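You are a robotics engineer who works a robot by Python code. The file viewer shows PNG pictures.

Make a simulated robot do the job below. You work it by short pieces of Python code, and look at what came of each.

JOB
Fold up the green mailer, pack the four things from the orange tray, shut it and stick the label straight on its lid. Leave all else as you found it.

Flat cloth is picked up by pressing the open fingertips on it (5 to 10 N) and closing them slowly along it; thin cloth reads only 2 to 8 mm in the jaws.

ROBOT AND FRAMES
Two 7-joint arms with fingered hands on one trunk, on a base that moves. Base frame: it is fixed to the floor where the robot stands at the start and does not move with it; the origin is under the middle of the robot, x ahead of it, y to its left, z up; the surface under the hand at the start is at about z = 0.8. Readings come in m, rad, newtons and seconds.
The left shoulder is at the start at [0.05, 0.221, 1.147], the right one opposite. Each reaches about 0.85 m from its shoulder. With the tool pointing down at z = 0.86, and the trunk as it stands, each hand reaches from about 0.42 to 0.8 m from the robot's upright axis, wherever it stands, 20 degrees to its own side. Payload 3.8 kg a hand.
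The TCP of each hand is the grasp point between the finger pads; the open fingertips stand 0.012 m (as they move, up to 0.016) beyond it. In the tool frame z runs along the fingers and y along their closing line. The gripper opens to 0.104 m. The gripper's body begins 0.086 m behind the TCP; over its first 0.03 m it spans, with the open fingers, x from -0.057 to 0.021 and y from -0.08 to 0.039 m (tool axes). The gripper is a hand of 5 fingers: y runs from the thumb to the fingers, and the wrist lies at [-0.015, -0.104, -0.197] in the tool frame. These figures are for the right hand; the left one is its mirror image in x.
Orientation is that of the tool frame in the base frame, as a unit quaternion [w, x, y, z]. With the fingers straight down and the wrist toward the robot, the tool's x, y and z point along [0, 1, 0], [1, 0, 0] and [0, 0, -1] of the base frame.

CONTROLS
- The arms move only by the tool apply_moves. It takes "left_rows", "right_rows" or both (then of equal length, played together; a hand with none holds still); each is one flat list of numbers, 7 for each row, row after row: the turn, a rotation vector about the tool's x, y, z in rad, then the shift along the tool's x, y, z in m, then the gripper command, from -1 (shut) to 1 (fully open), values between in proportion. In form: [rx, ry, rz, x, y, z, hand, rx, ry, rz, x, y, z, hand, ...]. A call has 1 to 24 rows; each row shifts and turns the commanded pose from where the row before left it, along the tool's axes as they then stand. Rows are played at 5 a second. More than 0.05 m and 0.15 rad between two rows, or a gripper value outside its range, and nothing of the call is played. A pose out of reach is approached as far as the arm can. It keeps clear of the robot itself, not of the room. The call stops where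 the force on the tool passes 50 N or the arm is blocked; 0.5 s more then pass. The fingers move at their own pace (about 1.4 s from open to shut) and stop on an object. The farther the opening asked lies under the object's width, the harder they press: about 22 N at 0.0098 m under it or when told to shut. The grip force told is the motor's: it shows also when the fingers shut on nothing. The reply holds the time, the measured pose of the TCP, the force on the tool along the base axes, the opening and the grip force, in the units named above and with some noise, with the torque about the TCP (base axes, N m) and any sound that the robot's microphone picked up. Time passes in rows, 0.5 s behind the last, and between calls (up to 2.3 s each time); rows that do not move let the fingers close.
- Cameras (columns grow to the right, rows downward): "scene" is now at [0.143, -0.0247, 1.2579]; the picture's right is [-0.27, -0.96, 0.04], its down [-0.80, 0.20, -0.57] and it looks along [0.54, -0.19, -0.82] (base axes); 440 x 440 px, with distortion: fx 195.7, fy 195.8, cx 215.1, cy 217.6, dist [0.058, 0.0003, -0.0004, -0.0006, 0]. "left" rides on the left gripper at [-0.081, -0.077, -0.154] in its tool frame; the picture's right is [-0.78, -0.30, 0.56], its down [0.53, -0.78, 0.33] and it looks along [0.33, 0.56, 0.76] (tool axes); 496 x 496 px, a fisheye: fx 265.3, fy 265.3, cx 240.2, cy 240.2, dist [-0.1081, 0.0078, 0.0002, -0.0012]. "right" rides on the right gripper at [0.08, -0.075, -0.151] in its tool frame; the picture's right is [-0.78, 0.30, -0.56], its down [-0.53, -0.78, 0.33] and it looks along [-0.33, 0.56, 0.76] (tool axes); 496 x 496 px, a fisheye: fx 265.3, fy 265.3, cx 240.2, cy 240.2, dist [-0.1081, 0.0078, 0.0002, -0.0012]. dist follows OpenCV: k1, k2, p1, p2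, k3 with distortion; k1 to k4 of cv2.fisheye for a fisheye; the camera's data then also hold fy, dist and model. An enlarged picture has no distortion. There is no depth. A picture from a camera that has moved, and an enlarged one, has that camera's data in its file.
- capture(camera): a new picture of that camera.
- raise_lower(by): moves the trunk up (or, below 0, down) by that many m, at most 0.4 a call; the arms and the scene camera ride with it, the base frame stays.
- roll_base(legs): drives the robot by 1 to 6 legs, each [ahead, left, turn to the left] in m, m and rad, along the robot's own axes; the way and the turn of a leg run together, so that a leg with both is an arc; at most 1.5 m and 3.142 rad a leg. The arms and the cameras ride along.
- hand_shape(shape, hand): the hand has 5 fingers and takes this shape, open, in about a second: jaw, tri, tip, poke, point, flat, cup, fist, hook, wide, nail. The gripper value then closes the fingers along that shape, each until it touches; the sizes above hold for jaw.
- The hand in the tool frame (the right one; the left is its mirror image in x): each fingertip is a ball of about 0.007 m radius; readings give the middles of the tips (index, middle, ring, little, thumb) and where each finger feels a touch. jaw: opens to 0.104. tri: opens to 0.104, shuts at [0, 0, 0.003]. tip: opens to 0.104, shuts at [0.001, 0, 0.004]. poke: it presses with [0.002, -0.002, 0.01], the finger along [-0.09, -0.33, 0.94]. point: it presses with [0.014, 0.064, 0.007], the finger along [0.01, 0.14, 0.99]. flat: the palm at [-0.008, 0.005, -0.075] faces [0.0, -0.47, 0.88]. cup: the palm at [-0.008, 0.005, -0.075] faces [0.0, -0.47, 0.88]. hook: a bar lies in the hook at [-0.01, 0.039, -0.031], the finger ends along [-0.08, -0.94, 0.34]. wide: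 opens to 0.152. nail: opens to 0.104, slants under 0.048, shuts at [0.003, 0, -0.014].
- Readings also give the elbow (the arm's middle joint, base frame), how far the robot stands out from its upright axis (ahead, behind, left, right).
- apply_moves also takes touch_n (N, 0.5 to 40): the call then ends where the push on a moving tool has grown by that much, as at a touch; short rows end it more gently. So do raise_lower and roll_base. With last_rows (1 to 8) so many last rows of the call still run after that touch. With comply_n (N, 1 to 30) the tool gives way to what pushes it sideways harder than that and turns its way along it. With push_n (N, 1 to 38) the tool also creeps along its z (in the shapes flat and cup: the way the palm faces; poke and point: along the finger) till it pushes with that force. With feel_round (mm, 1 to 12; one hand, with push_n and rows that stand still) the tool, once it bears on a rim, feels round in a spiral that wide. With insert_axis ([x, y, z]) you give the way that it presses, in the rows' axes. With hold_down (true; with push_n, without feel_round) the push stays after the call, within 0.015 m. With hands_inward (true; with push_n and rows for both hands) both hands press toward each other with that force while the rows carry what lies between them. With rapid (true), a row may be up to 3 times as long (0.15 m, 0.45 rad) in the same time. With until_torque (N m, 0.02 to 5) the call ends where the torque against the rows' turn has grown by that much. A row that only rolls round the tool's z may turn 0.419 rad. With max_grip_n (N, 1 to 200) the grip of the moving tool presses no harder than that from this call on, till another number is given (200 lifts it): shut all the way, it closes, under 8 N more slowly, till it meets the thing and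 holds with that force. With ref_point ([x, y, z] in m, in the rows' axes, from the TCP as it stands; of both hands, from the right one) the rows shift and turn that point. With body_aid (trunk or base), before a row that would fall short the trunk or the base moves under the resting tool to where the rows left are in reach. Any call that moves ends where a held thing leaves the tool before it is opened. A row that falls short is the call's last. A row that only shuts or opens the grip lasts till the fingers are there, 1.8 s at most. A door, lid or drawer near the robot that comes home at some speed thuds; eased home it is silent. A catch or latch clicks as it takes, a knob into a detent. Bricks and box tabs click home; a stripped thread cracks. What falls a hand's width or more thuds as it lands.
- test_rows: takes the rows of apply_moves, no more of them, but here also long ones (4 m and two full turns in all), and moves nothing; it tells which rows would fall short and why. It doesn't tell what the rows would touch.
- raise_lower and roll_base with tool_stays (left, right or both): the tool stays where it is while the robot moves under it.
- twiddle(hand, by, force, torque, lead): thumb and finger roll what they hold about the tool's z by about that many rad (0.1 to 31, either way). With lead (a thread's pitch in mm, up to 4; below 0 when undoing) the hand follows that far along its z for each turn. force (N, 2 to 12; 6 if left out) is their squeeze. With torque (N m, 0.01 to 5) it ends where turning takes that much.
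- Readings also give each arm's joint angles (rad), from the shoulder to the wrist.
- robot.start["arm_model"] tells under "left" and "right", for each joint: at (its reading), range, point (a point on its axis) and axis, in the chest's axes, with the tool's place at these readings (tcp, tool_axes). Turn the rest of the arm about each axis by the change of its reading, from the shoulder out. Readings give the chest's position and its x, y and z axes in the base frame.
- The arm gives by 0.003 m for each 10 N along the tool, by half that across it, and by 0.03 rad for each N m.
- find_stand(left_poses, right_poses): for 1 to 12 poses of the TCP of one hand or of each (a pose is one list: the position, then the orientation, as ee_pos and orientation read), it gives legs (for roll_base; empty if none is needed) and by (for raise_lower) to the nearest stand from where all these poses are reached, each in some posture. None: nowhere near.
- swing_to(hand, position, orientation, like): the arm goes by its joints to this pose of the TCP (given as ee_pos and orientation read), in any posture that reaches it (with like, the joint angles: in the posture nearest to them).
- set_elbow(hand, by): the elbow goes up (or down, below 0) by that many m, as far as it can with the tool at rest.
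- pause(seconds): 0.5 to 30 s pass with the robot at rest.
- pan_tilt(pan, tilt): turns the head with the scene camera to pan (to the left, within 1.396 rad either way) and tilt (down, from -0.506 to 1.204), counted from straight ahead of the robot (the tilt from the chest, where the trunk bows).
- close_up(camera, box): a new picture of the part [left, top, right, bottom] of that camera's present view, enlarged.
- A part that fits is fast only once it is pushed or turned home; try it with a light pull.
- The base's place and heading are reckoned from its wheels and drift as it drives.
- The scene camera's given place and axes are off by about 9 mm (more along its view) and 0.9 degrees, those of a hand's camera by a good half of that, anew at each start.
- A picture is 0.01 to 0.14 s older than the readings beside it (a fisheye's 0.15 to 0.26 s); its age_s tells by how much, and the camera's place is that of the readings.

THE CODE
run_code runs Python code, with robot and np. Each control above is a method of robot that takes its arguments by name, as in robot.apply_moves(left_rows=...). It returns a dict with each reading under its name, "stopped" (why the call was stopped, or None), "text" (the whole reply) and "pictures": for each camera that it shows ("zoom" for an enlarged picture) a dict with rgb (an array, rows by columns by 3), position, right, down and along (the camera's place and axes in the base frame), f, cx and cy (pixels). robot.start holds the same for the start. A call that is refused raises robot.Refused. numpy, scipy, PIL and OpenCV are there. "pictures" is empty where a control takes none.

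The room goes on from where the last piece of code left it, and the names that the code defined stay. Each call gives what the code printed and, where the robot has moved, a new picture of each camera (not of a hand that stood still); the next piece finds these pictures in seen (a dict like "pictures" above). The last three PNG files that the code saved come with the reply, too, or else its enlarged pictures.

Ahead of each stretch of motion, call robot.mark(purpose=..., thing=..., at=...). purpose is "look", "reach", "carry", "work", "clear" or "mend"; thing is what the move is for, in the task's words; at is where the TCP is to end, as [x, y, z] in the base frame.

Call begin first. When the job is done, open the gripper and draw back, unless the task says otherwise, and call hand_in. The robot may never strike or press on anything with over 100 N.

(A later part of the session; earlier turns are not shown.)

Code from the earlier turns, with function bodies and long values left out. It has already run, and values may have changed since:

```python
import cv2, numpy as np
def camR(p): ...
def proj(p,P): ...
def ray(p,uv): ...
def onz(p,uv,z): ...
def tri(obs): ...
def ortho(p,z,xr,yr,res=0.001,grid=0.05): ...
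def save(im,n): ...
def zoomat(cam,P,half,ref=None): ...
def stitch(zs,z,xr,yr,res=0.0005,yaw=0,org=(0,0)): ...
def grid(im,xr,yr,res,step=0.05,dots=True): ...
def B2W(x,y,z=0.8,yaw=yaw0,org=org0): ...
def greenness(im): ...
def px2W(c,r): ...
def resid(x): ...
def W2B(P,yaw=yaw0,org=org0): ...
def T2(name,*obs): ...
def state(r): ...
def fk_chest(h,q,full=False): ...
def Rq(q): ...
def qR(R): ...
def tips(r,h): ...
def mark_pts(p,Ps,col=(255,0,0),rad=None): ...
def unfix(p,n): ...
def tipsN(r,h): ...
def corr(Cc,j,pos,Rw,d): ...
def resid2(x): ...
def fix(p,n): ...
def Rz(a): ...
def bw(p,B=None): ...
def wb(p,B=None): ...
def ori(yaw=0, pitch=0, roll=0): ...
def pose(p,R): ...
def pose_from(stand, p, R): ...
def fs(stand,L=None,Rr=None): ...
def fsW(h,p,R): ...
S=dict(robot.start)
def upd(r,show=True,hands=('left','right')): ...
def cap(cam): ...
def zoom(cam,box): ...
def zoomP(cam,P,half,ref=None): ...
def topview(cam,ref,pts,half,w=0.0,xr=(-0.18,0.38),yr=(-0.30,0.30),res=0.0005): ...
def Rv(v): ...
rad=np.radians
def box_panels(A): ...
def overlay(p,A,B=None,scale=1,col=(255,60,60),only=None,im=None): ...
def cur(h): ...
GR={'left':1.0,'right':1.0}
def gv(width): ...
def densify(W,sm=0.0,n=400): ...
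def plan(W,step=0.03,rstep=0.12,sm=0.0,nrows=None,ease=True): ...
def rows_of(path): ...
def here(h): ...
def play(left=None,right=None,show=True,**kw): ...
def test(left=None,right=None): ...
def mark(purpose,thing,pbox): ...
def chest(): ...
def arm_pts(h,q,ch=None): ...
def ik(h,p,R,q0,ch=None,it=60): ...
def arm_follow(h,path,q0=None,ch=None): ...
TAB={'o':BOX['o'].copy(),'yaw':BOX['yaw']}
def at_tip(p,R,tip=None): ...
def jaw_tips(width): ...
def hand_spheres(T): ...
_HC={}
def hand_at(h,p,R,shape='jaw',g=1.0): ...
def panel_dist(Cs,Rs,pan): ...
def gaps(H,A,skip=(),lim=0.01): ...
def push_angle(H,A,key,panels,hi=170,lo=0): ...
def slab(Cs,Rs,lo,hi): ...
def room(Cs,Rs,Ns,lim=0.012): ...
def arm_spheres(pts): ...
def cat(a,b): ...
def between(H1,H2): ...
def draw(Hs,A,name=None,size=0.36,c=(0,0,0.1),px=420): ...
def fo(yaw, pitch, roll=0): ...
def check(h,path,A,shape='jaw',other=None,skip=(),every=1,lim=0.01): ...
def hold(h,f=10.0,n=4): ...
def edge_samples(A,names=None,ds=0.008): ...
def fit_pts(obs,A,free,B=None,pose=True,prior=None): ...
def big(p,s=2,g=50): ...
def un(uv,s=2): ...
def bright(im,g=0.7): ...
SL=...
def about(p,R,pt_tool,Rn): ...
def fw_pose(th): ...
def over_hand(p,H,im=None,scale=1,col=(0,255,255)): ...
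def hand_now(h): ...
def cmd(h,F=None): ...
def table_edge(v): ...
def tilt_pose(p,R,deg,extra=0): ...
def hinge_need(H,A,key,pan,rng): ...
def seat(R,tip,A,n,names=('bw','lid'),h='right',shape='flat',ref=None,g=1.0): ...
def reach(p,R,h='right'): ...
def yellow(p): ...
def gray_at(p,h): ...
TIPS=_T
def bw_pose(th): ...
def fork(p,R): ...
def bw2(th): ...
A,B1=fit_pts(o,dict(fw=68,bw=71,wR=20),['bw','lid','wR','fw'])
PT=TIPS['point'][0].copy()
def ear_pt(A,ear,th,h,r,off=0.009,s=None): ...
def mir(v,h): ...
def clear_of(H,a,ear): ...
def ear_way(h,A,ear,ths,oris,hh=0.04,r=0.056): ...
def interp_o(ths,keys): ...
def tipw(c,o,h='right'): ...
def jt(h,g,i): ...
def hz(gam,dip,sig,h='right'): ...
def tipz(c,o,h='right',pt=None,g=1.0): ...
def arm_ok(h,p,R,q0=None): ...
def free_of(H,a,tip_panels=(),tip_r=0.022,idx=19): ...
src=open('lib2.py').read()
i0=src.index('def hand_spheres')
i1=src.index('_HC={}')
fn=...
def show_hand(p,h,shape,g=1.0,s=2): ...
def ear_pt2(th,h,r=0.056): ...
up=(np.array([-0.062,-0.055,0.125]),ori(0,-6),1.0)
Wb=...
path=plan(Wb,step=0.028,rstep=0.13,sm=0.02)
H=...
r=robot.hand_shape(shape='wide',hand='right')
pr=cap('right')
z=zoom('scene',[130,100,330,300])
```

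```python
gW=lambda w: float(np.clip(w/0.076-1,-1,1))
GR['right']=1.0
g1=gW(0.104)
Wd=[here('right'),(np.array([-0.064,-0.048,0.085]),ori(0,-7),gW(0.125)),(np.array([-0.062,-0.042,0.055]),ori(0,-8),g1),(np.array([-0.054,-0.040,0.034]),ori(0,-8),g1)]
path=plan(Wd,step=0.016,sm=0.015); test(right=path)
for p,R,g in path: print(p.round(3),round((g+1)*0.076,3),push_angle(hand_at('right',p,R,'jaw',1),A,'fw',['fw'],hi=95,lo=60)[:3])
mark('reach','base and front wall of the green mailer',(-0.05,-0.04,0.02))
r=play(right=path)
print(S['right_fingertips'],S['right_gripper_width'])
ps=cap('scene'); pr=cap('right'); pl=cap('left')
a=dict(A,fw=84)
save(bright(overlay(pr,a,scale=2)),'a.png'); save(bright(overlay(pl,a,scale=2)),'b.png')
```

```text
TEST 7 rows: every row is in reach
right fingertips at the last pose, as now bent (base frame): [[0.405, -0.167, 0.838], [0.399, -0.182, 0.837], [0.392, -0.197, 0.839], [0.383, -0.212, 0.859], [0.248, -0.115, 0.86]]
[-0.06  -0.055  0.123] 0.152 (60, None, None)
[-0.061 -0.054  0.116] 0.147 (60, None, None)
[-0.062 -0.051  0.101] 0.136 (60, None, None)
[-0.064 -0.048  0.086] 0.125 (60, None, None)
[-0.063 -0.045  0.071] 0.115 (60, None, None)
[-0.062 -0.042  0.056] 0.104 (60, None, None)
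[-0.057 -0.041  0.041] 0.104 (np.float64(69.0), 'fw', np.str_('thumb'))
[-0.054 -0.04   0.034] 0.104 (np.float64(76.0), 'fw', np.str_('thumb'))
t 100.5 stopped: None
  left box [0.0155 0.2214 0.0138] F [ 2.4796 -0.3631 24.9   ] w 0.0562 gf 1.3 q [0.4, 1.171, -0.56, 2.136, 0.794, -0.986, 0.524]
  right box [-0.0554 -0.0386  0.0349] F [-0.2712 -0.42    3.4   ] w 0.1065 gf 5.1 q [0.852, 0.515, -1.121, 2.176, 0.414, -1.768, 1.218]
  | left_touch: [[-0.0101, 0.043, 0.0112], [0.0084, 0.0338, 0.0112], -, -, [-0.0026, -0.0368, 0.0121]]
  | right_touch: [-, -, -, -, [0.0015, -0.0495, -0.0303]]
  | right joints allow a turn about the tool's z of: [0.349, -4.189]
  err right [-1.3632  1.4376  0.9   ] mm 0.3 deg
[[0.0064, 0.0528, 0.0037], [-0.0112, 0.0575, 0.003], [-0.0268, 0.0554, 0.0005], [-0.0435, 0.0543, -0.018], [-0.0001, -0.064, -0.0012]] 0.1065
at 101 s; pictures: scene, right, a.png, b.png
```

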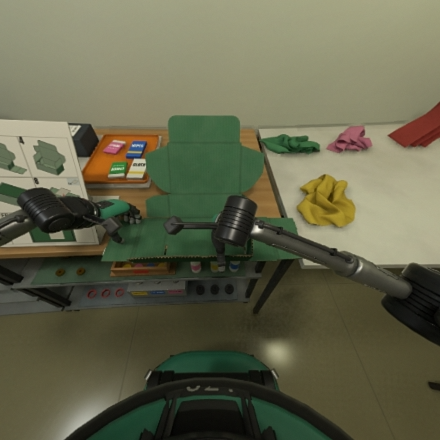

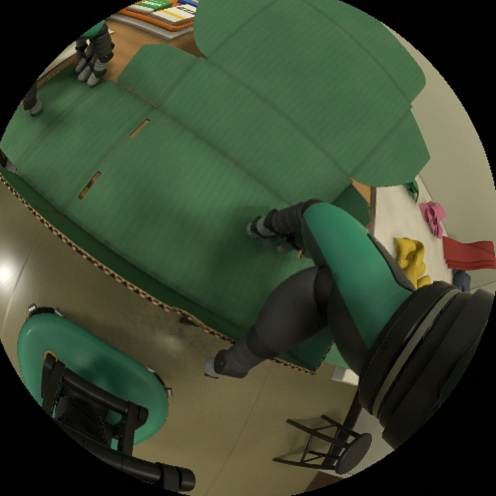

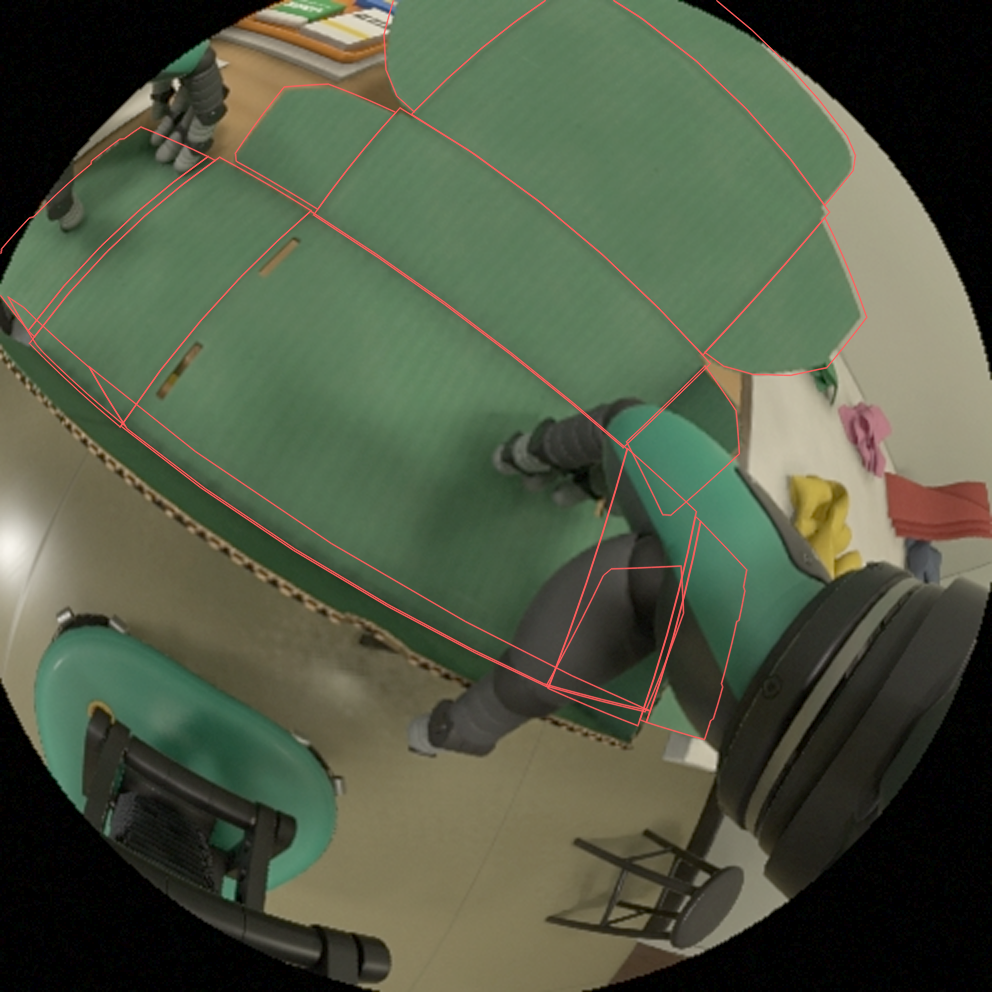

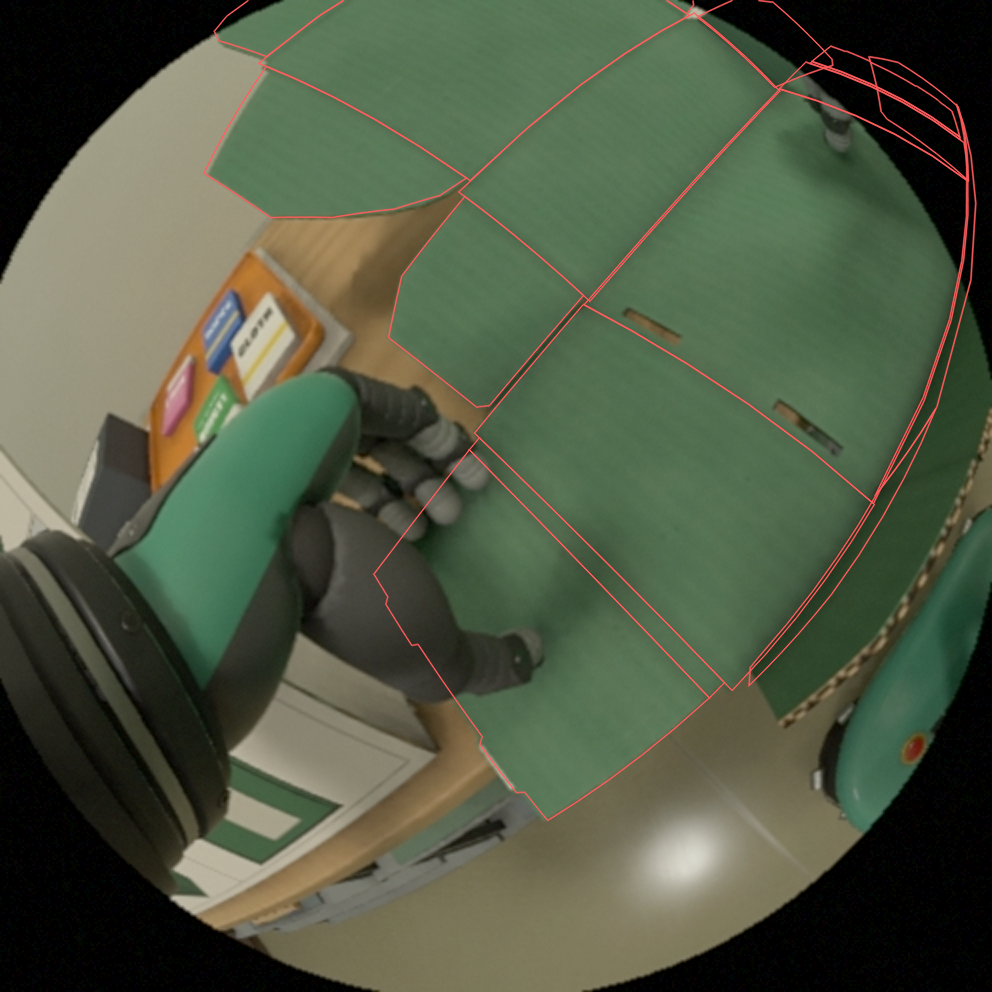

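```python
p0,R0_,g0=here('right'); ct=np.array([0.0015,-0.0495,-0.0303]); c0=p0+R0_@ct; print('contact now',c0.round(4))
W=[here('right')]
for f in (0.33,0.66,1.0):
    th=rad(69+19*f); c=np.array([-0.0755-0.074*np.cos(th)-0.001,c0[1],-0.001+0.074*np.sin(th)+0.002])
    if f==0.33: d0=c0-np.array([-0.0755-0.074*np.cos(rad(69))-0.001,c0[1],-0.001+0.074*np.sin(rad(69))+0.002]); print(d0)
    R=ori(0,-8-11*f); W.append((c+d0*(1-f)-R@ct,R,g0))
path=plan(W,step=0.008,rstep=0.06); test(right=path)
T=np.array(S['right_fingertips']); print((W[-1][0]+T@W[-1][1].T).round(4))
```

```text
contact now [-0.1003 -0.0369  0.0716]
[0.0027 0.     0.0015]
TEST 5 rows: every row is in reach
right fingertips at the last pose, as now bent (base frame): [[0.385, -0.159, 0.809], [0.383, -0.176, 0.809], [0.376, -0.191, 0.813], [0.376, -0.208, 0.83], [0.282, -0.127, 0.852]]
[[ 0.0066 -0.032   0.0095]
 [ 0.0112 -0.0496  0.0086]
 [ 0.0101 -0.0652  0.0117]
 [ 0.0151 -0.0819  0.0295]
 [-0.1023 -0.0385  0.0522]]
at 101 s; pictures: scene
```

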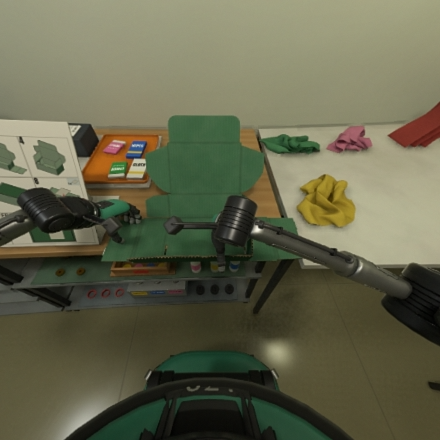

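```python
mark('work','front wall and base of the green mailer',W[-1][0])
r=play(right=path)
r=hold('right',18,6)
print(S['right_fingertips'],S['right_gripper_width'],S.get('right_mean force'))
ps=cap('scene'); pr=cap('right'); pl=cap('left')
a=dict(A,fw=88)
save(bright(overlay(pr,a,scale=2)),'a.png'); save(bright(overlay(pl,a,scale=2)),'b.png')
```

```text
t 101.9 stopped: None
  left box [0.0152 0.222  0.0148] F [ 2.394   1.3111 26.2   ] w 0.0563 gf 0.6 q [0.4, 1.169, -0.56, 2.136, 0.791, -0.99, 0.527]
  right box [-0.043  -0.038   0.0335] F [-3.0608 -1.2376  5.7   ] w 0.1017 gf 0.1 q [0.901, 0.459, -1.049, 2.009, 0.628, -1.789, 1.134]
  | left_touch: [[-0.0099, 0.0432, 0.0107], [0.0077, 0.0336, 0.0118], -, -, [-0.0032, -0.0375, 0.0117]]
  | right_touch: [-, [-0.0094, 0.0597, 0.0111], -, -, [0.0028, -0.0384, -0.0326]]
  | right joints allow a turn about the tool's z of: [2.269, -3.84]
  err right [-0.8334  0.3943  3.3099] mm 0.4 deg
t 103.6 stopped: None
  left box [0.0147 0.2221 0.0148] F [ 2.5326  0.9358 24.8   ] w 0.056 gf 0.1 q [0.401, 1.169, -0.56, 2.135, 0.791, -0.99, 0.527]
  right box [-0.0427 -0.0374  0.0316] F [-2.9425 -0.9807 19.3   ] w 0.107 gf 4.8 q [0.895, 0.464, -1.058, 2.021, 0.597, -1.778, 1.145]
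  | left_mean force: [3.68, -0.72, 25.35]
  | left_touch: [[-0.0102, 0.0434, 0.0113], [0.0075, 0.0335, 0.0104], -, -, [-0.0036, -0.0355, 0.0117]]
  | right_mean force: [-1.59, -0.28, 16.49]
  | right_touch: [-, [-0.0088, 0.0596, 0.012], -, -, [0.0011, -0.0427, -0.0337]]
  | right joints allow a turn about the tool's z of: [2.269, -3.84]
[[0.0063, 0.0581, 0.003], [-0.0112, 0.0567, 0.0038], [-0.0271, 0.06, 0.0], [-0.0429, 0.0575, -0.0183], [-0.0007, -0.0589, 0.0012]] 0.107 [-1.59, -0.28, 16.49]
at 104 s; pictures: scene, right, a.png, b.png
```

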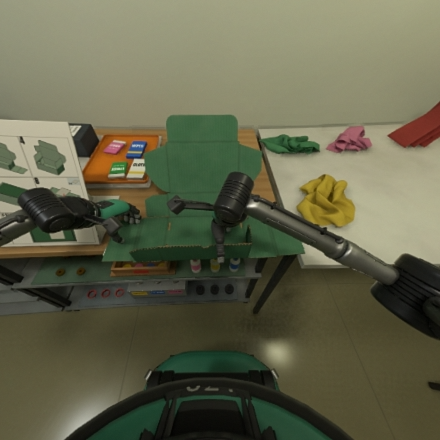

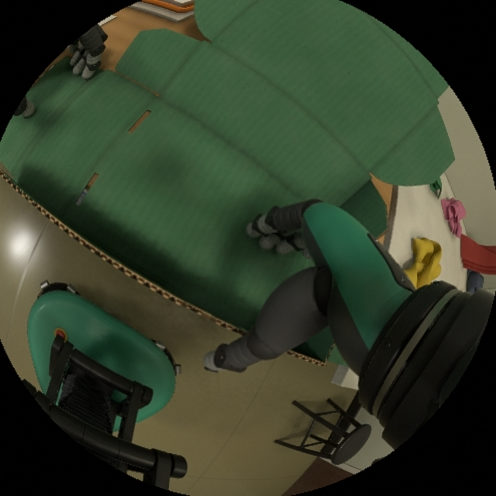

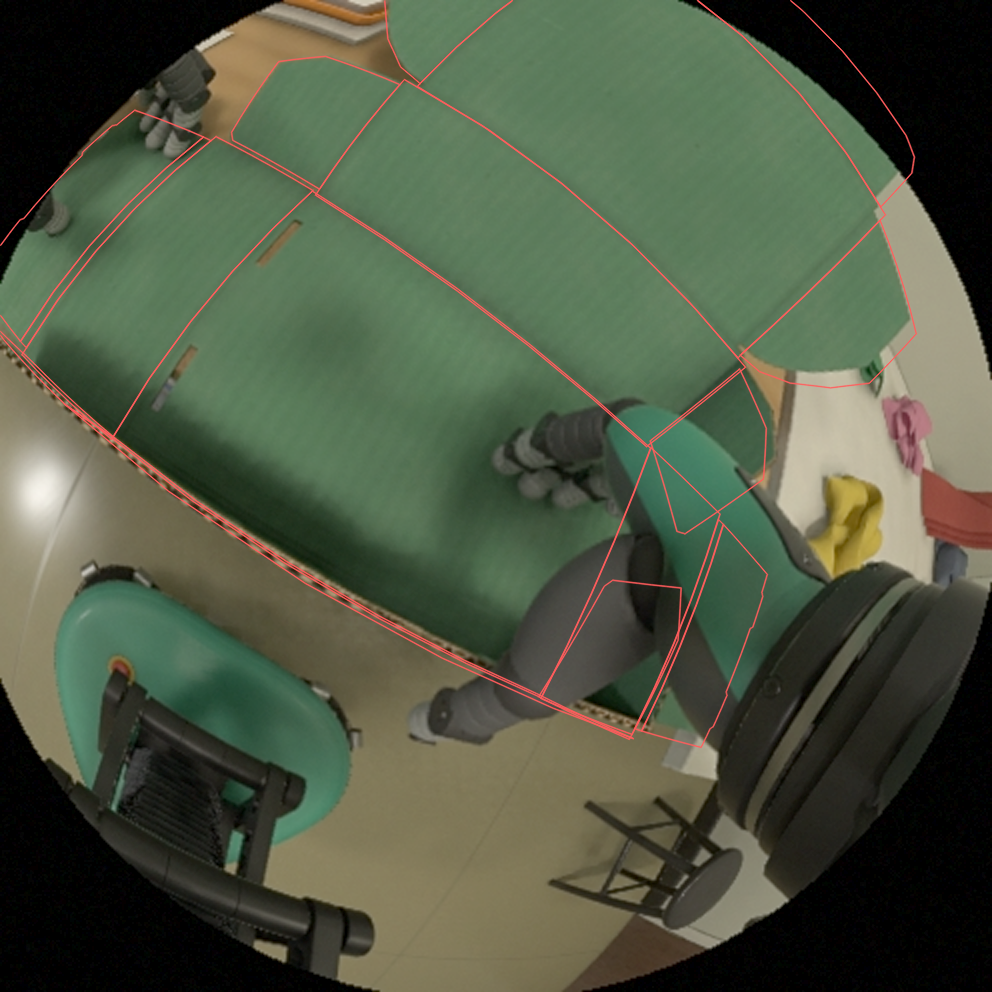

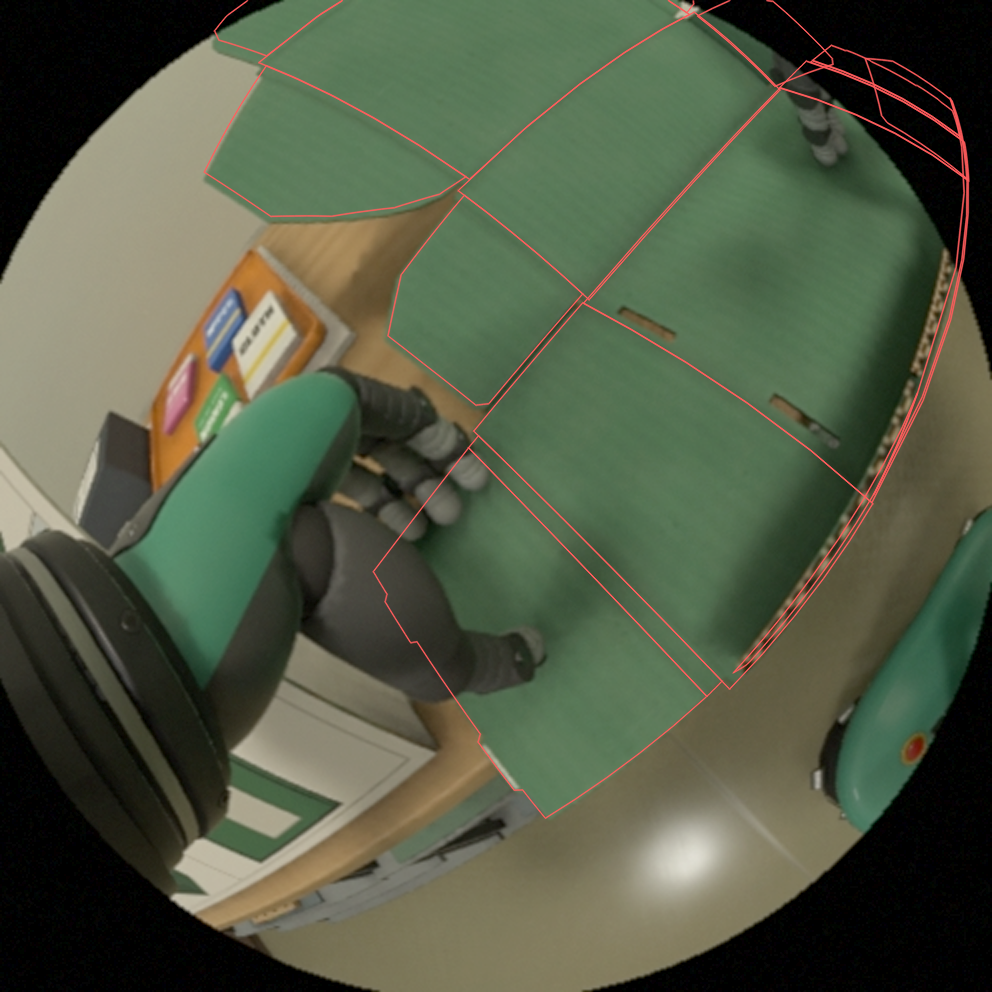

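```python
print(SL)
zr=zoom('right',[60,95,180,215]); zl=zoom('left',[295,130,435,270]); zs=zoom('scene',[230,180,320,270])
save(bright(zr['rgb']),'a.png'); save(bright(zl['rgb']),'b.png'); save(overlay(zs,dict(A,fw=90)),'c.png')
```

```text
{'L1a': (0.0543, 0.1102), 'L1b': (0.0245, 0.1102), 'L2a': (-0.0245, 0.1102), 'L2b': (-0.0543, 0.1102), 'R1a': (0.0543, -0.1102), 'R1b': (0.0245, -0.1102), 'R2a': (-0.0245, -0.1102), 'R2b': (-0.0543, -0.1102)}
at 104 s; pictures: a.png, b.png, c.png
```

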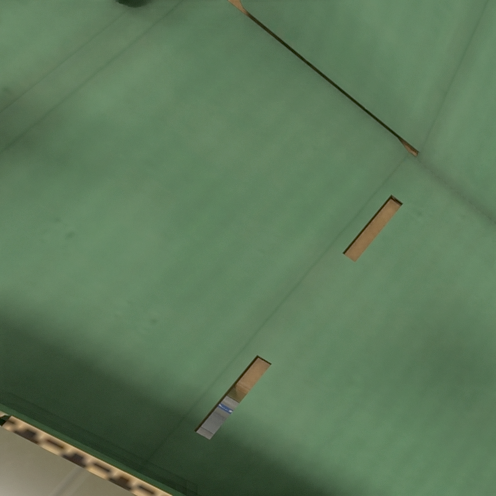

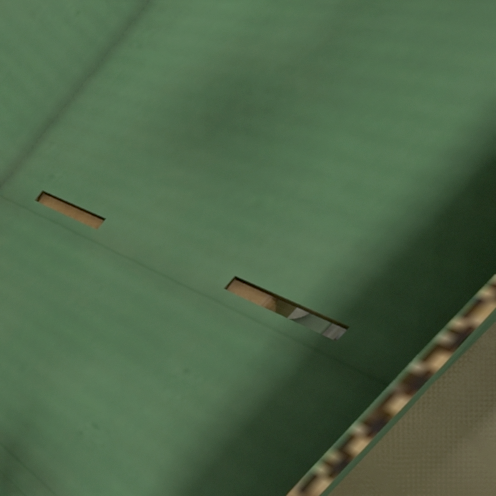

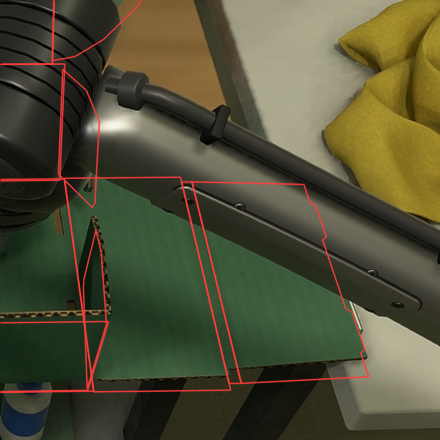

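```python
obs=[(zr,(397,199.5),'base',SL['L1a']),(zr,(349,257),'base',SL['L1b']),(zr,(265,360),'base',SL['L2a']),(zr,(203,435),'base',SL['L2b']),
     (zl,(39.5,196),'base',SL['L1a']),(zl,(102,224),'base',SL['L1b']),(zl,(230,283),'base',SL['L2a']),(zl,(344,333),'base',SL['L2b']),
     (zs,(367,355),'iR',(-0.069,-0.2718)),(zs,(107,313),'fw',(-0.1495,-0.1135),0.001),(zs,(94,216),'efR',(-0.1322,-0.183),0.001),
     (pr,un((908,318)),'wR',(0.2652,-0.1715)),(pl,un((206,180)),'wL',(0.2652,0.1715))]
A,BOX=fit_pts(obs,dict(A,fw=90),['fw','efR','bw'])
print(wb(BOX['o'],TAB),np.degrees(BOX['yaw']-TAB['yaw']),[round(table_edge(v),3) for v in (-0.24,0,0.27)])
# slot width
for z_,a_,b_ in ((zr,(258,356),(271,364)),(zl,(234,277),(225,289))):
    print([wb(onz(z_,np.array(q,float),0.8)).round(4) for q in (a_,b_)])
```

```text
fit [ 4.4 -1.9  1.6] {'fw': 89.5, 'efR': 87.4, 'bw': 55.0} res mm [1.9 1.7 1.7 2.2 1.5 1.4 1.8 1.4 1.3 3.8 1.3 2.  0.9]
[-0.0804 -0.007   0.    ] 2.5021026902811427 [np.float64(-0.041), np.float64(-0.038), np.float64(-0.034)]
[array([-0.0249,  0.1107,  0.    ]), array([-0.0249,  0.1064,  0.    ])]
[array([-0.0237,  0.1099,  0.    ]), array([-0.0241,  0.1142,  0.    ])]
at 104 s; pictures: none, as the robot has not moved
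```

```python
A.update(bw=55.5,fw=89.5,efR=87)
HR=hand_at('right',*cur('right'),'jaw',1)
def mind(H1,H2): return float((np.linalg.norm(H1[0][:,None]-H2[0][None],axis=-1)-H1[1][:,None]-H2[1][None]).min())
def room_d(H):
    o=room(*H,lim=0.05); 
    return min([(float(x.split()[-1])/1000,x) for x in o]+[(0.05,'')])
for ear,hh in (('ebL',0.03),('efL',0.035)):
  for th in (-14,0,45,90,130,165):
    c,a=ear_pt(A,ear,th,hh,0.056); res=[]
    for yaw in (0,-15,-30,-45,-60,-75,-90):
        for pit in (-20,-5,10,25):
            for ro in (-30,-15,0,15,30):
                R=ori(yaw,pit,ro); p=c-R@mir(PT,'left'); H=hand_at('left',p,R,'point'); m,who=clear_of(H,a,ear)
                Hn=tuple(x[20:] for x in H); rd=room_d(Hn)
                res.append((round(float(min(m,rd[0]-0.012,mind(H,HR)-0.01))*1000,1),yaw,pit,ro,who,rd[1]))
    res.sort(reverse=True); print(ear,th,c.round(3),[x[:4] for x in res[:9]],res[0][4:])
```

```text
ebL -14 [0.11  0.166 0.012] [(-7.8, -30, 10, 30), (-7.8, -45, 10, 30), (-8.0, 0, 10, -15), (-8.0, -15, 10, -15), (-8.0, -60, 10, 30), (-8.1, 0, 10, 15), (-8.1, -15, 10, 15), (-8.1, -30, 10, 15), (-8.1, -45, 10, 15)] ('ebL:index', 'bench:index 4.2')
ebL 0 [0.099 0.17  0.019] [(-0.2, -15, 10, 30), (-0.2, -30, 10, 30), (-0.2, -45, 10, 30), (-0.4, 0, 10, -15), (-0.6, 0, 10, 15), (-0.6, 0, 10, 0), (-0.6, -15, 10, 15), (-0.6, -15, 10, 0), (-0.6, -30, 10, 15)] ('fw:cam', 'bench:index 11.8')
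ebL 45 [0.065 0.159 0.043] [(8.7, 0, -20, -30), (6.1, 0, -5, -30), (4.2, 0, 10, -30), (3.3, 0, -20, -15), (3.2, -15, -20, -15), (2.9, -75, -20, 30), (2.7, -15, -20, -30), (2.7, -30, -20, -15), (2.7, -60, -20, 30)] ('ebL:index', 'card:palm 32.6')
ebL 90 [0.046 0.122 0.055] [(14.5, -15, 10, -30), (14.2, 0, 10, -30), (14.2, 0, -5, -30), (14.2, 0, -20, -30), (14.2, -15, 25, -30), (14.2, -30, 10, -30), (13.6, -15, -5, -30), (12.9, -30, 25, -15), (12.6, -15, -20, -30)] ('ebL:index', 'bench:ring 40.4')
ebL 130 [0.053 0.084 0.051] [(18.0, -30, 25, -15), (17.9, -75, 25, 30), (17.3, -15, 10, -30), (17.3, -45, 25, -15), (17.2, -45, 25, 0), (17.1, -60, 25, 15), (17.0, -60, 25, 0), (16.4, -60, 25, 30), (16.3, -90, 10, 30)] ('ebL:index', 'bench:ring 32.3')
ebL 165 [0.074 0.061 0.036] [(11.6, -90, 10, 30), (11.4, -75, 10, 15), (11.3, -45, 10, -15), (11.3, -60, 10, 0), (11.3, -90, -20, 15), (11.2, -60, -5, 0), (11.1, -75, -5, 15), (11.1, -90, -5, 30), (11.0, -60, 25, 15)] ('bw:index', 'bench:index 28.9')
efL -14 [-0.097  0.166  0.034] [(14.5, -30, 25, 30), (14.4, -45, 25, 30), (13.9, -15, 25, 30), (13.6, -60, 25, 30), (13.1, -90, -20, 30), (12.7, 0, 25, 30), (12.5, -60, 10, 30), (12.3, -15, 25, 15), (12.3, -45, 10, 30)] ('efL:index', '')
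efL 0 [-0.084  0.17   0.034] [(14.5, -45, 25, 30), (14.3, -60, 25, 30), (13.9, -30, 25, 30), (13.5, -75, 25, 30), (12.8, -15, 25, 30), (12.5, -75, 10, 30), (12.4, -60, 10, 30), (12.3, -30, 25, 15), (12.2, -15, 25, 15)] ('efL:index', 'bench:index 48.7')
efL 45 [-0.042  0.159  0.034] [(14.7, 0, 25, -30), (14.5, -90, 25, 30), (14.0, -75, 25, 30), (13.3, 0, 25, -15), (13.3, -15, 25, -15), (13.1, 0, 10, -30), (12.8, -60, 25, 30), (12.6, -30, 25, -15), (12.3, -60, 25, 15)] ('oL:middle', 'bench:index 28.3')
efL 90 [-0.02   0.122  0.034] [(14.5, -15, 10, -30), (13.6, -15, -5, -30), (12.6, -15, -20, -30), (12.3, -30, -5, -30), (11.1, -60, 25, 0), (10.8, -30, 10, -15), (10.6, -75, 25, 15), (10.5, -45, 25, 0), (10.5, -45, 10, -15)] ('efL:index', 'bench:index 27.3')
efL 130 [-0.028  0.084  0.034] [(13.3, -60, -5, -30), (12.0, -60, -20, -30), (11.3, -45, -20, -30), (10.9, -60, 10, -15), (10.9, -75, 10, -15), (9.8, -75, 25, 0), (9.7, -75, -20, -30), (9.4, -60, -5, -15), (8.4, -75, -5, -15)] ('efL:index', 'bench:index 26.3')
efL 165 [-0.054  0.061  0.034] [(12.5, -90, -5, -30), (12.5, -90, -20, -30), (8.6, -90, -20, -15), (8.3, -90, -5, -15), (6.4, -90, 10, -15), (4.8, -75, -20, -30), (3.1, -90, 25, 0), (2.5, -90, 10, 0), (2.0, -90, -20, 0)] ('fw:index', 'bench:index 30.8')
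at 104 s; pictures: none, as the robot has not moved
```

```python
for th,hh,r_ in ((-14,0.052,0.058),(0,0.05,0.058),(22,0.046,0.057),(45,0.042,0.056)):
    c,a=ear_pt(A,'ebL',th,hh,r_); res=[]
    if th<0: a['ebL']=0
    for yaw in (-15,-30,-45,-60,-75):
        for pit in (-20,-5,10,25):
            for ro in (-45,-30,-15,0,15,30):
                R=ori(yaw,pit,ro); p=c-R@mir(PT,'left'); H=hand_at('left',p,R,'point'); m,who=clear_of(H,a,'ebL')
                Hn=tuple(x[23:] for x in H); rd=room_d(Hn)
                res.append((round(float(min(m,rd[0]-0.012,mind(H,HR)-0.01))*1000,1),yaw,pit,ro,who,round(m*1000,1),rd[1]))
    res.sort(reverse=True); print(th,c.round(3))
    for x in res[:10]: print('   ',x[:5],float(x[5]),x[6])
```

```text
-14 [0.123 0.168 0.03 ]
    (12.9, -15, -20, 0, 'ebL:index') 12.9 card:palm 38.6
    (12.3, -30, -20, 0, 'ebL:index') 12.3 card:wrist 28.3
    (9.0, -15, -20, 15, 'wL:index') 9.0 
    (7.6, -15, -5, 0, 'ebL:index') 7.6 card:palm 33.9
    (7.2, -30, -20, 15, 'ebL:index') 7.2 
    (5.6, -75, -20, -45, 'ebL:index') 23.7 card:cam 17.6
    (5.2, -45, -20, 15, 'ebL:index') 5.2 card:wrist 45.1
    (5.0, -15, -20, 30, 'wL:index') 5.4 
    (3.3, -15, -5, 15, 'ebL:index') 3.3 bench:thumb 46.9
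    (3.3, -60, -20, 15, 'ebL:index') 3.3 card:wrist 29.5
0 [0.11  0.172 0.036]
    (4.8, -45, 25, 30, 'ebL:index') 4.8 bench:thumb 19.8
    (4.4, -30, 25, 30, 'ebL:index') 4.4 bench:thumb 19.8
    (3.8, -30, 25, 15, 'ebL:index') 3.8 bench:thumb 24.1
    (3.7, -15, 25, 15, 'ebL:index') 3.7 bench:thumb 24.1
    (3.3, -45, 10, 30, 'ebL:index') 3.3 bench:thumb 34.2
    (3.0, -15, 25, 0, 'ebL:index') 3.0 bench:middle 24.3
    (2.3, -30, 10, 30, 'ebL:index') 2.3 bench:thumb 34.2
    (2.2, -60, -5, 30, 'ebL:index') 2.2 card:palm 28.4
    (1.8, -15, -20, 0, 'ebL:index') 1.8 card:palm 37.4
    (1.8, -75, -20, 30, 'ebL:index') 1.8 card:wrist 34.1
22 [0.09  0.169 0.045]
    (4.5, -15, 25, 30, 'ebL:index') 4.5 bench:thumb 28.9
    (4.5, -30, 25, 30, 'ebL:index') 4.5 bench:thumb 28.9
    (3.9, -45, 25, 30, 'ebL:index') 3.9 bench:thumb 28.9
    (3.5, -45, 10, 30, 'ebL:index') 3.5 card:little 38.9
    (3.5, -75, -20, 30, 'ebL:index') 3.5 card:wrist 49.7
    (3.4, -15, -20, -15, 'ebL:index') 3.4 card:palm 18.0
    (3.3, -30, 10, 30, 'ebL:index') 3.3 bench:thumb 43.3
    (3.3, -75, -5, 30, 'ebL:index') 3.3 card:palm 20.9
    (3.2, -60, 10, 30, 'ebL:index') 3.2 card:palm 23.4
    (3.1, -15, 25, 15, 'ebL:index') 3.1 bench:thumb 33.3
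45 [0.071 0.159 0.053]
    (4.9, -15, -20, -15, 'ebL:index') 4.9 card:palm 35.3
    (4.0, -30, -20, -15, 'ebL:index') 4.0 card:palm 20.6
    (3.2, -30, -5, -15, 'ebL:index') 3.2 card:palm 15.2
    (3.1, -15, 25, 30, 'ebL:index') 3.1 bench:thumb 36.9
    (2.9, -75, -20, 30, 'ebL:index') 2.9 
    (2.7, -15, -5, -15, 'ebL:index') 2.7 card:palm 34.5
    (2.7, -60, -20, 30, 'ebL:index') 2.7 
    (2.1, -15, 10, 30, 'ebL:index') 2.1 
    (2.1, -30, 25, 30, 'ebL:index') 2.1 bench:thumb 36.9
    (2.0, -15, -20, -30, 'ebL:index') 9.0 card:palm 14.0
at 104 s; pictures: none, as the robot has not moved
```

```python
KL=[(-14,-22,-17,2),(0,-22,-15,2),(45,-25,-8,-3),(90,-32,5,-6),(130,-42,16,-4),(167,-50,20,0)]
ths=[-14,0,15,30,45,60,75,90,105,120,135,150,160,167]
WL=[];AL=[]
for th,o in zip(ths,interp_o(ths,KL)):
    a=dict(A,bw=np.interp(th,[0,30,90,140,167],[55.5,59,60,57,55]))
    w,aa=ear_way('left',a,'ebL',[th],[o],hh=np.interp(th,[0,45,90,167],[0.05,0.042,0.036,0.03]),r=np.interp(th,[0,60],[0.057,0.055])); WL+=w; AL+=aa
for th,w,a in zip(ths,WL,AL):
    H=hand_at('left',w[0],w[1],'point'); print('  ',th,w[0].round(3),gaps(H,a,lim=0.015),room(*H,lim=0.025),between(H,HR))
c_=cmd('left',np.array([0,0,35.])); print(c_[0],cur('left')[0])
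upL=(np.array([0.03,0.205,0.105]),ori(-22,-14,1),GR['left'])
p1=plan([(c_[0],c_[1],GR['left']),(np.array([0.016,0.22,0.04]),ori(-22,-3,0),GR['left']),upL],step=0.025,sm=0.02)
check('left',p1,A,'jaw',lim=0.008,every=2)
over=tipw((0.122,0.172,0.072),(-22,-16,2),'left')
p2=plan([(upL[0],upL[1],1.0),over]+WL,step=0.016,rstep=0.1,sm=0.012)
check('left',p2[:8],A,'point',lim=0.012)
fl=arm_follow('left',p1+p2)
for f in fl[::3]: print(f[0].round(2),round(f[1],4),room(*arm_spheres(f[2]),lim=0.03))
test(left=[here('left')]+p1[1:]+p2[1:])
```

```text
-14 [0.067 0.204 0.046] ['ebL:index -5.9'] ['bench:index 18.7'] cam-cam 60
   0 [0.055 0.208 0.052] ['ebL:index -6.2'] [] cam-cam 54
   15 [0.04  0.208 0.055] ['ebL:index -7.2'] [] cam-cam 52
   30 [0.025 0.205 0.058] ['ebL:index -6.4'] [] cam-cam 52
   45 [0.013 0.199 0.059] ['ebL:index -6.0'] [] cam-cam 52
   60 [0.004 0.191 0.057] ['ebL:index -4.1'] [] cam-cam 55
   75 [-0.001  0.18   0.053] ['ebL:index -1.1'] [] cam-cam 60
   90 [-0.004  0.168  0.048] ['ebL:index -2.1'] [] cam-cam 64
   105 [0.    0.156 0.043] ['ebL:index -3.4'] [] cam-cam 68
   120 [0.008 0.144 0.036] ['ebL:index -4.3'] [] cam-cam 72
   135 [0.018 0.134 0.028] ['ebL:index -4.7'] [] cam-cam 76
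   150 [0.03  0.125 0.021] ['ebL:index -4.6'] [] cam-cam 77
   160 [0.04  0.12  0.015] ['ebL:index -4.3'] [] cam-cam 80
   167 [0.046 0.118 0.01 ] ['bw:index 8.9', 'ebL:index -4.0'] [] cam-cam 84
[0.0165 0.2236 0.0043] [0.0165 0.2236 0.0148]
0 [0.016 0.224 0.004] ['oL:index 6.3', 'sL:index 0.0', 'iL:middle -6.9'] ['bench:index -6.5']  [ 0.39  1.15 -0.57  2.12  0.76 -0.97  0.53] 
2 [0.016 0.22  0.035] [] []  [ 0.48  1.16 -0.56  2.13  0.89 -1.08  0.46] 
4 [0.024 0.212 0.075] [] []  [ 0.68  1.04 -0.59  2.08  0.98 -1.35  0.41] 
6 [0.03  0.205 0.105] [] []  [ 0.83  0.94 -0.62  2.01  1.03 -1.55  0.39] 
0 [0.03  0.205 0.105] [] []  [ 0.83  0.94 -0.62  2.01  1.03 -1.55  0.39] 
1 [0.037 0.206 0.102] [] []  [ 0.85  0.92 -0.63  1.98  1.02 -1.55  0.37] 
2 [0.051 0.207 0.096] [] []  [ 0.88  0.88 -0.65  1.91  1.   -1.56  0.34] 
3 [0.065 0.209 0.089] ['ebL:index 10.6'] []  [ 0.9   0.85 -0.68  1.83  0.98 -1.55  0.3 ] 
4 [0.067 0.207 0.074] ['wL:index 11.4', 'ebL:index 3.1'] []  [ 0.89  0.84 -0.69  1.81  0.96 -1.53  0.3 ] 
5 [0.067 0.205 0.059] ['wL:index 11.7', 'ebL:index 4.0'] []  [ 0.87  0.83 -0.71  1.8   0.94 -1.51  0.3 ] 
6 [0.061 0.206 0.049] ['ebL:index -1.3'] []  [ 0.83  0.85 -0.71  1.82  0.93 -1.47  0.31] 
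7 [0.047 0.208 0.054] ['ebL:index -7.0'] []  [ 0.77  0.91 -0.67  1.92  0.95 -1.43  0.33] 
[ 0.39  1.15 -0.57  2.12  0.76 -0.97  0.53] 0.0 []
[ 0.57  1.11 -0.57  2.12  0.94 -1.21  0.43] 0.0 []
[ 0.83  0.94 -0.62  2.01  1.03 -1.55  0.39] 0.0 []
[ 0.88  0.89 -0.66  1.91  1.   -1.55  0.34] 0.0 []
[ 0.87  0.83 -0.71  1.8   0.94 -1.5   0.3 ] 0.0 []
[ 0.71  0.98 -0.63  2.    0.99 -1.36  0.35] 0.0 []
[ 0.46  1.16 -0.53  2.19  1.01 -1.02  0.36] 0.0 []
[ 0.36  1.13 -0.55  2.16  1.01 -0.69  0.15] 0.0 []
[ 0.45  1.01 -0.66  1.98  1.16 -0.57 -0.21] 0.0 []
TEST 24 rows: every row is in reach
left fingertips at the last pose, as now bent (base frame): [[0.482, -0.07, 0.804], [0.495, -0.057, 0.802], [0.512, -0.052, 0.806], [0.525, -0.044, 0.817], [0.462, -0.002, 0.78]]
at 104 s; pictures: scene
```

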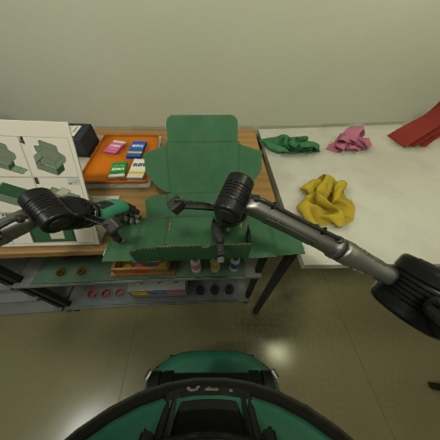

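```python
mark('reach','back left ear of the green mailer',WL[0][0])
r=play(left=p1)
r=robot.hand_shape(shape='point',hand='left'); upd(r); GR['left']=1.0
print(S['left_fingertips'])
ps=cap('scene'); pr=cap('right'); pl=cap('left')
save(bright(overlay(pr,A,scale=2)),'a.png'); save(bright(overlay(pl,A,scale=2)),'b.png')
```

```text
t 105.5 stopped: None
  left box [0.0273 0.2048 0.1   ] F [ 0.3133  0.6339 -0.2   ] w 0.0555 gf 0.0 q [0.822, 0.949, -0.614, 2.016, 1.033, -1.553, 0.389]
  right box [-0.0468 -0.0351  0.0303] F [-2.2354 -2.1291 21.2   ] w 0.0994 gf 0.4 q [0.894, 0.464, -1.054, 2.018, 0.604, -1.777, 1.143]
  | right_touch: [-, [-0.0094, 0.0583, 0.0103], -, -, [0.0026, -0.0398, -0.0356]]
  | left joints allow a turn about the tool's z of: [3.142, -2.793]
  err left [-2.684  -0.2412 -5.    ] mm 0.6 deg
t 107.0 stopped: None
  left box [0.0277 0.2058 0.1001] F [0.3162 0.0015 0.6   ] w 0.0002 gf 0.0 q [0.824, 0.948, -0.614, 2.014, 1.031, -1.553, 0.389]
  right box [-0.0468 -0.036   0.0301] F [-1.0026 -2.0285 18.4   ] w 0.1012 gf 0.5 q [0.894, 0.464, -1.056, 2.019, 0.6, -1.775, 1.143]
  | right_touch: [-, [-0.0091, 0.0566, 0.0098], -, -, [0.0031, -0.0405, -0.036]]
[[-0.0132, 0.0674, -0.0022], [0.0096, -0.008, -0.0527], [0.025, -0.0093, -0.0585], [0.0372, -0.0099, -0.0606], [-0.0188, 0.0329, -0.0274]]
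at 107 s; pictures: scene, right, left, a.png, b.png
```

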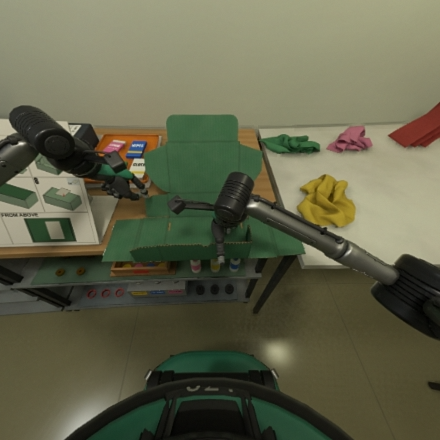

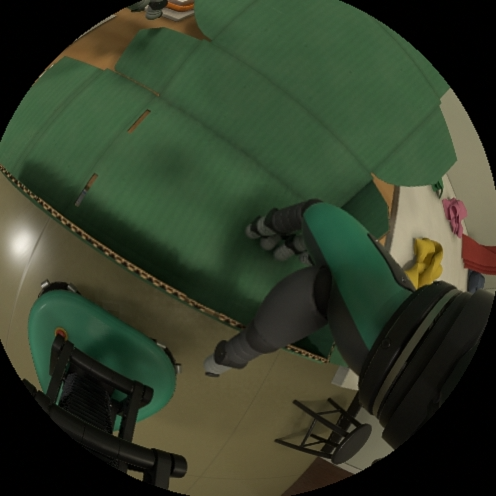

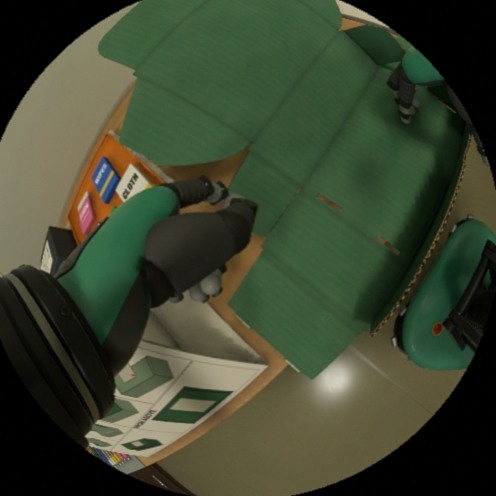

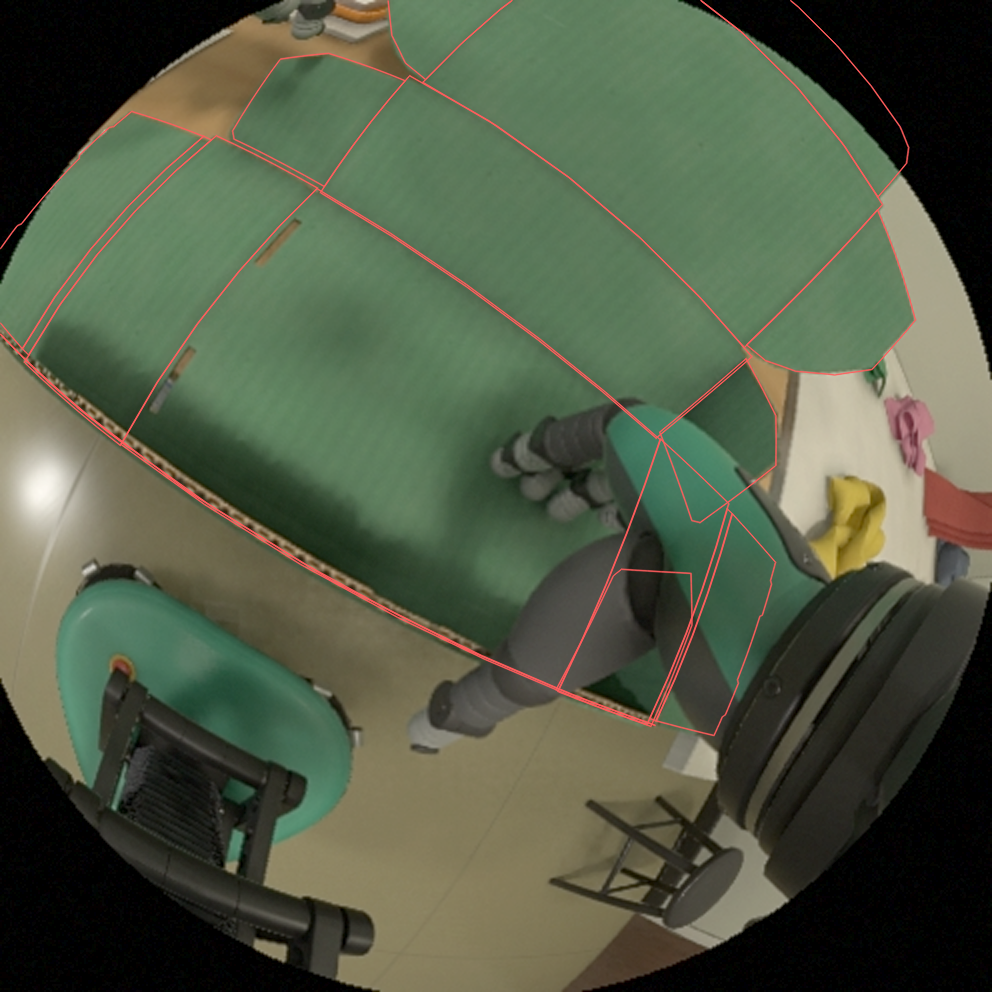

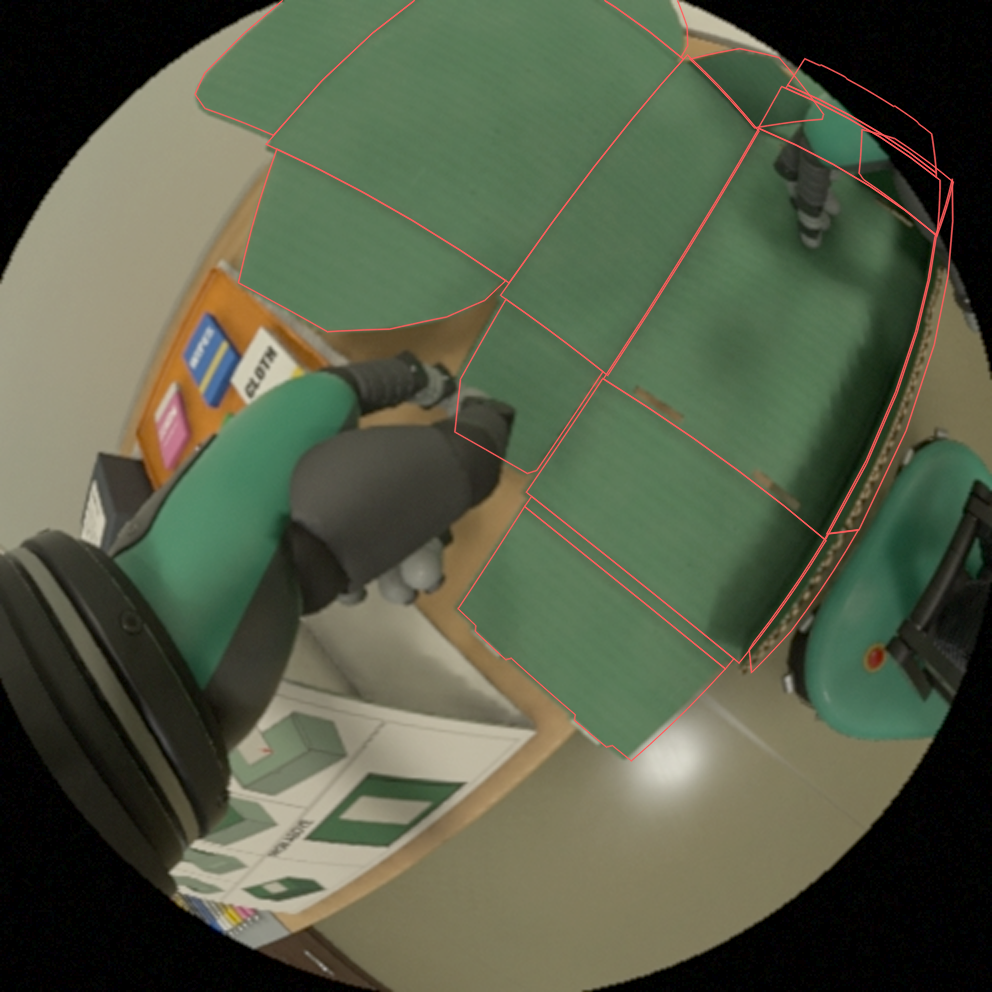

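```python
A['fw']=91
over=tipw((0.126,0.173,0.074),(-22,-16,2),'left'); w0=(WL[0][0]+np.array([0.003,0.002,0]),WL[0][1],1.0)
p2=plan([here('left'),over,w0]+WL[1:],step=0.016,rstep=0.1,sm=0.008)
check('left',p2[:8],A,'point',lim=0.012)
mark('work','back left ear of the green mailer',WL[-1][0])
r=play(left=p2)
ps=cap('scene'); pr=cap('right'); pl=cap('left')
a=dict(A,ebL=165,bw=55)
save(bright(overlay(pr,a,scale=2)),'a.png'); save(bright(overlay(pl,a,scale=2)),'b.png'); zr=zoom('right',[110,0,250,140]); save(bright(overlay(zr,a,only=['ebL','bw'])),'c.png')
```

```text
0 [0.028 0.206 0.1  ] [] []  [ 0.82  0.96 -0.61  2.02  1.03 -1.55  0.39] 
1 [0.035 0.207 0.099] [] []  [ 0.83  0.94 -0.62  1.99  1.02 -1.55  0.37] 
2 [0.05  0.208 0.095] [] []  [ 0.87  0.9  -0.64  1.92  1.01 -1.56  0.34] 
3 [0.065 0.209 0.092] [] []  [ 0.9   0.86 -0.67  1.85  0.99 -1.56  0.31] 
4 [0.07  0.209 0.081] ['wL:index 9.7', 'ebL:index 9.7'] []  [ 0.9   0.84 -0.68  1.82  0.97 -1.55  0.29] 
5 [0.07  0.208 0.066] ['wL:index 9.2', 'ebL:index 6.0'] []  [ 0.88  0.84 -0.7   1.8   0.95 -1.52  0.29] 
6 [0.07  0.206 0.051] ['ebL:index 7.2'] []  [ 0.86  0.83 -0.71  1.79  0.94 -1.49  0.29] 
7 [0.058 0.207 0.05 ] ['ebL:index -3.4'] []  [ 0.82  0.87 -0.69  1.86  0.94 -1.47  0.32] 
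t 112.1 stopped: None
  left box [0.0471 0.1179 0.0095] F [-0.7563 -0.5727  1.3   ] w 0.0002 gf 0.2 q [0.468, 0.995, -0.675, 1.957, 1.197, -0.565, -0.278]
  right box [-0.0467 -0.036   0.03  ] F [-1.1585 -2.5036 20.5   ] w 0.1012 gf 0.9 q [0.894, 0.464, -1.058, 2.019, 0.599, -1.775, 1.143]
  | left_touch: [[-0.0105, 0.0696, 0.0053], -, -, -, -]
  | right_touch: [[0.0069, 0.0609, 0.0091], [-0.0094, 0.0571, 0.0104], -, -, [0.0032, -0.0395, -0.0365]]
  | left joints allow a turn about the tool's z of: [3.142, -2.443]
  err left [ 0.7624 -0.3641 -0.6507] mm 0.5 deg
at 112 s; pictures: scene, left, a.png, b.png, c.png
```

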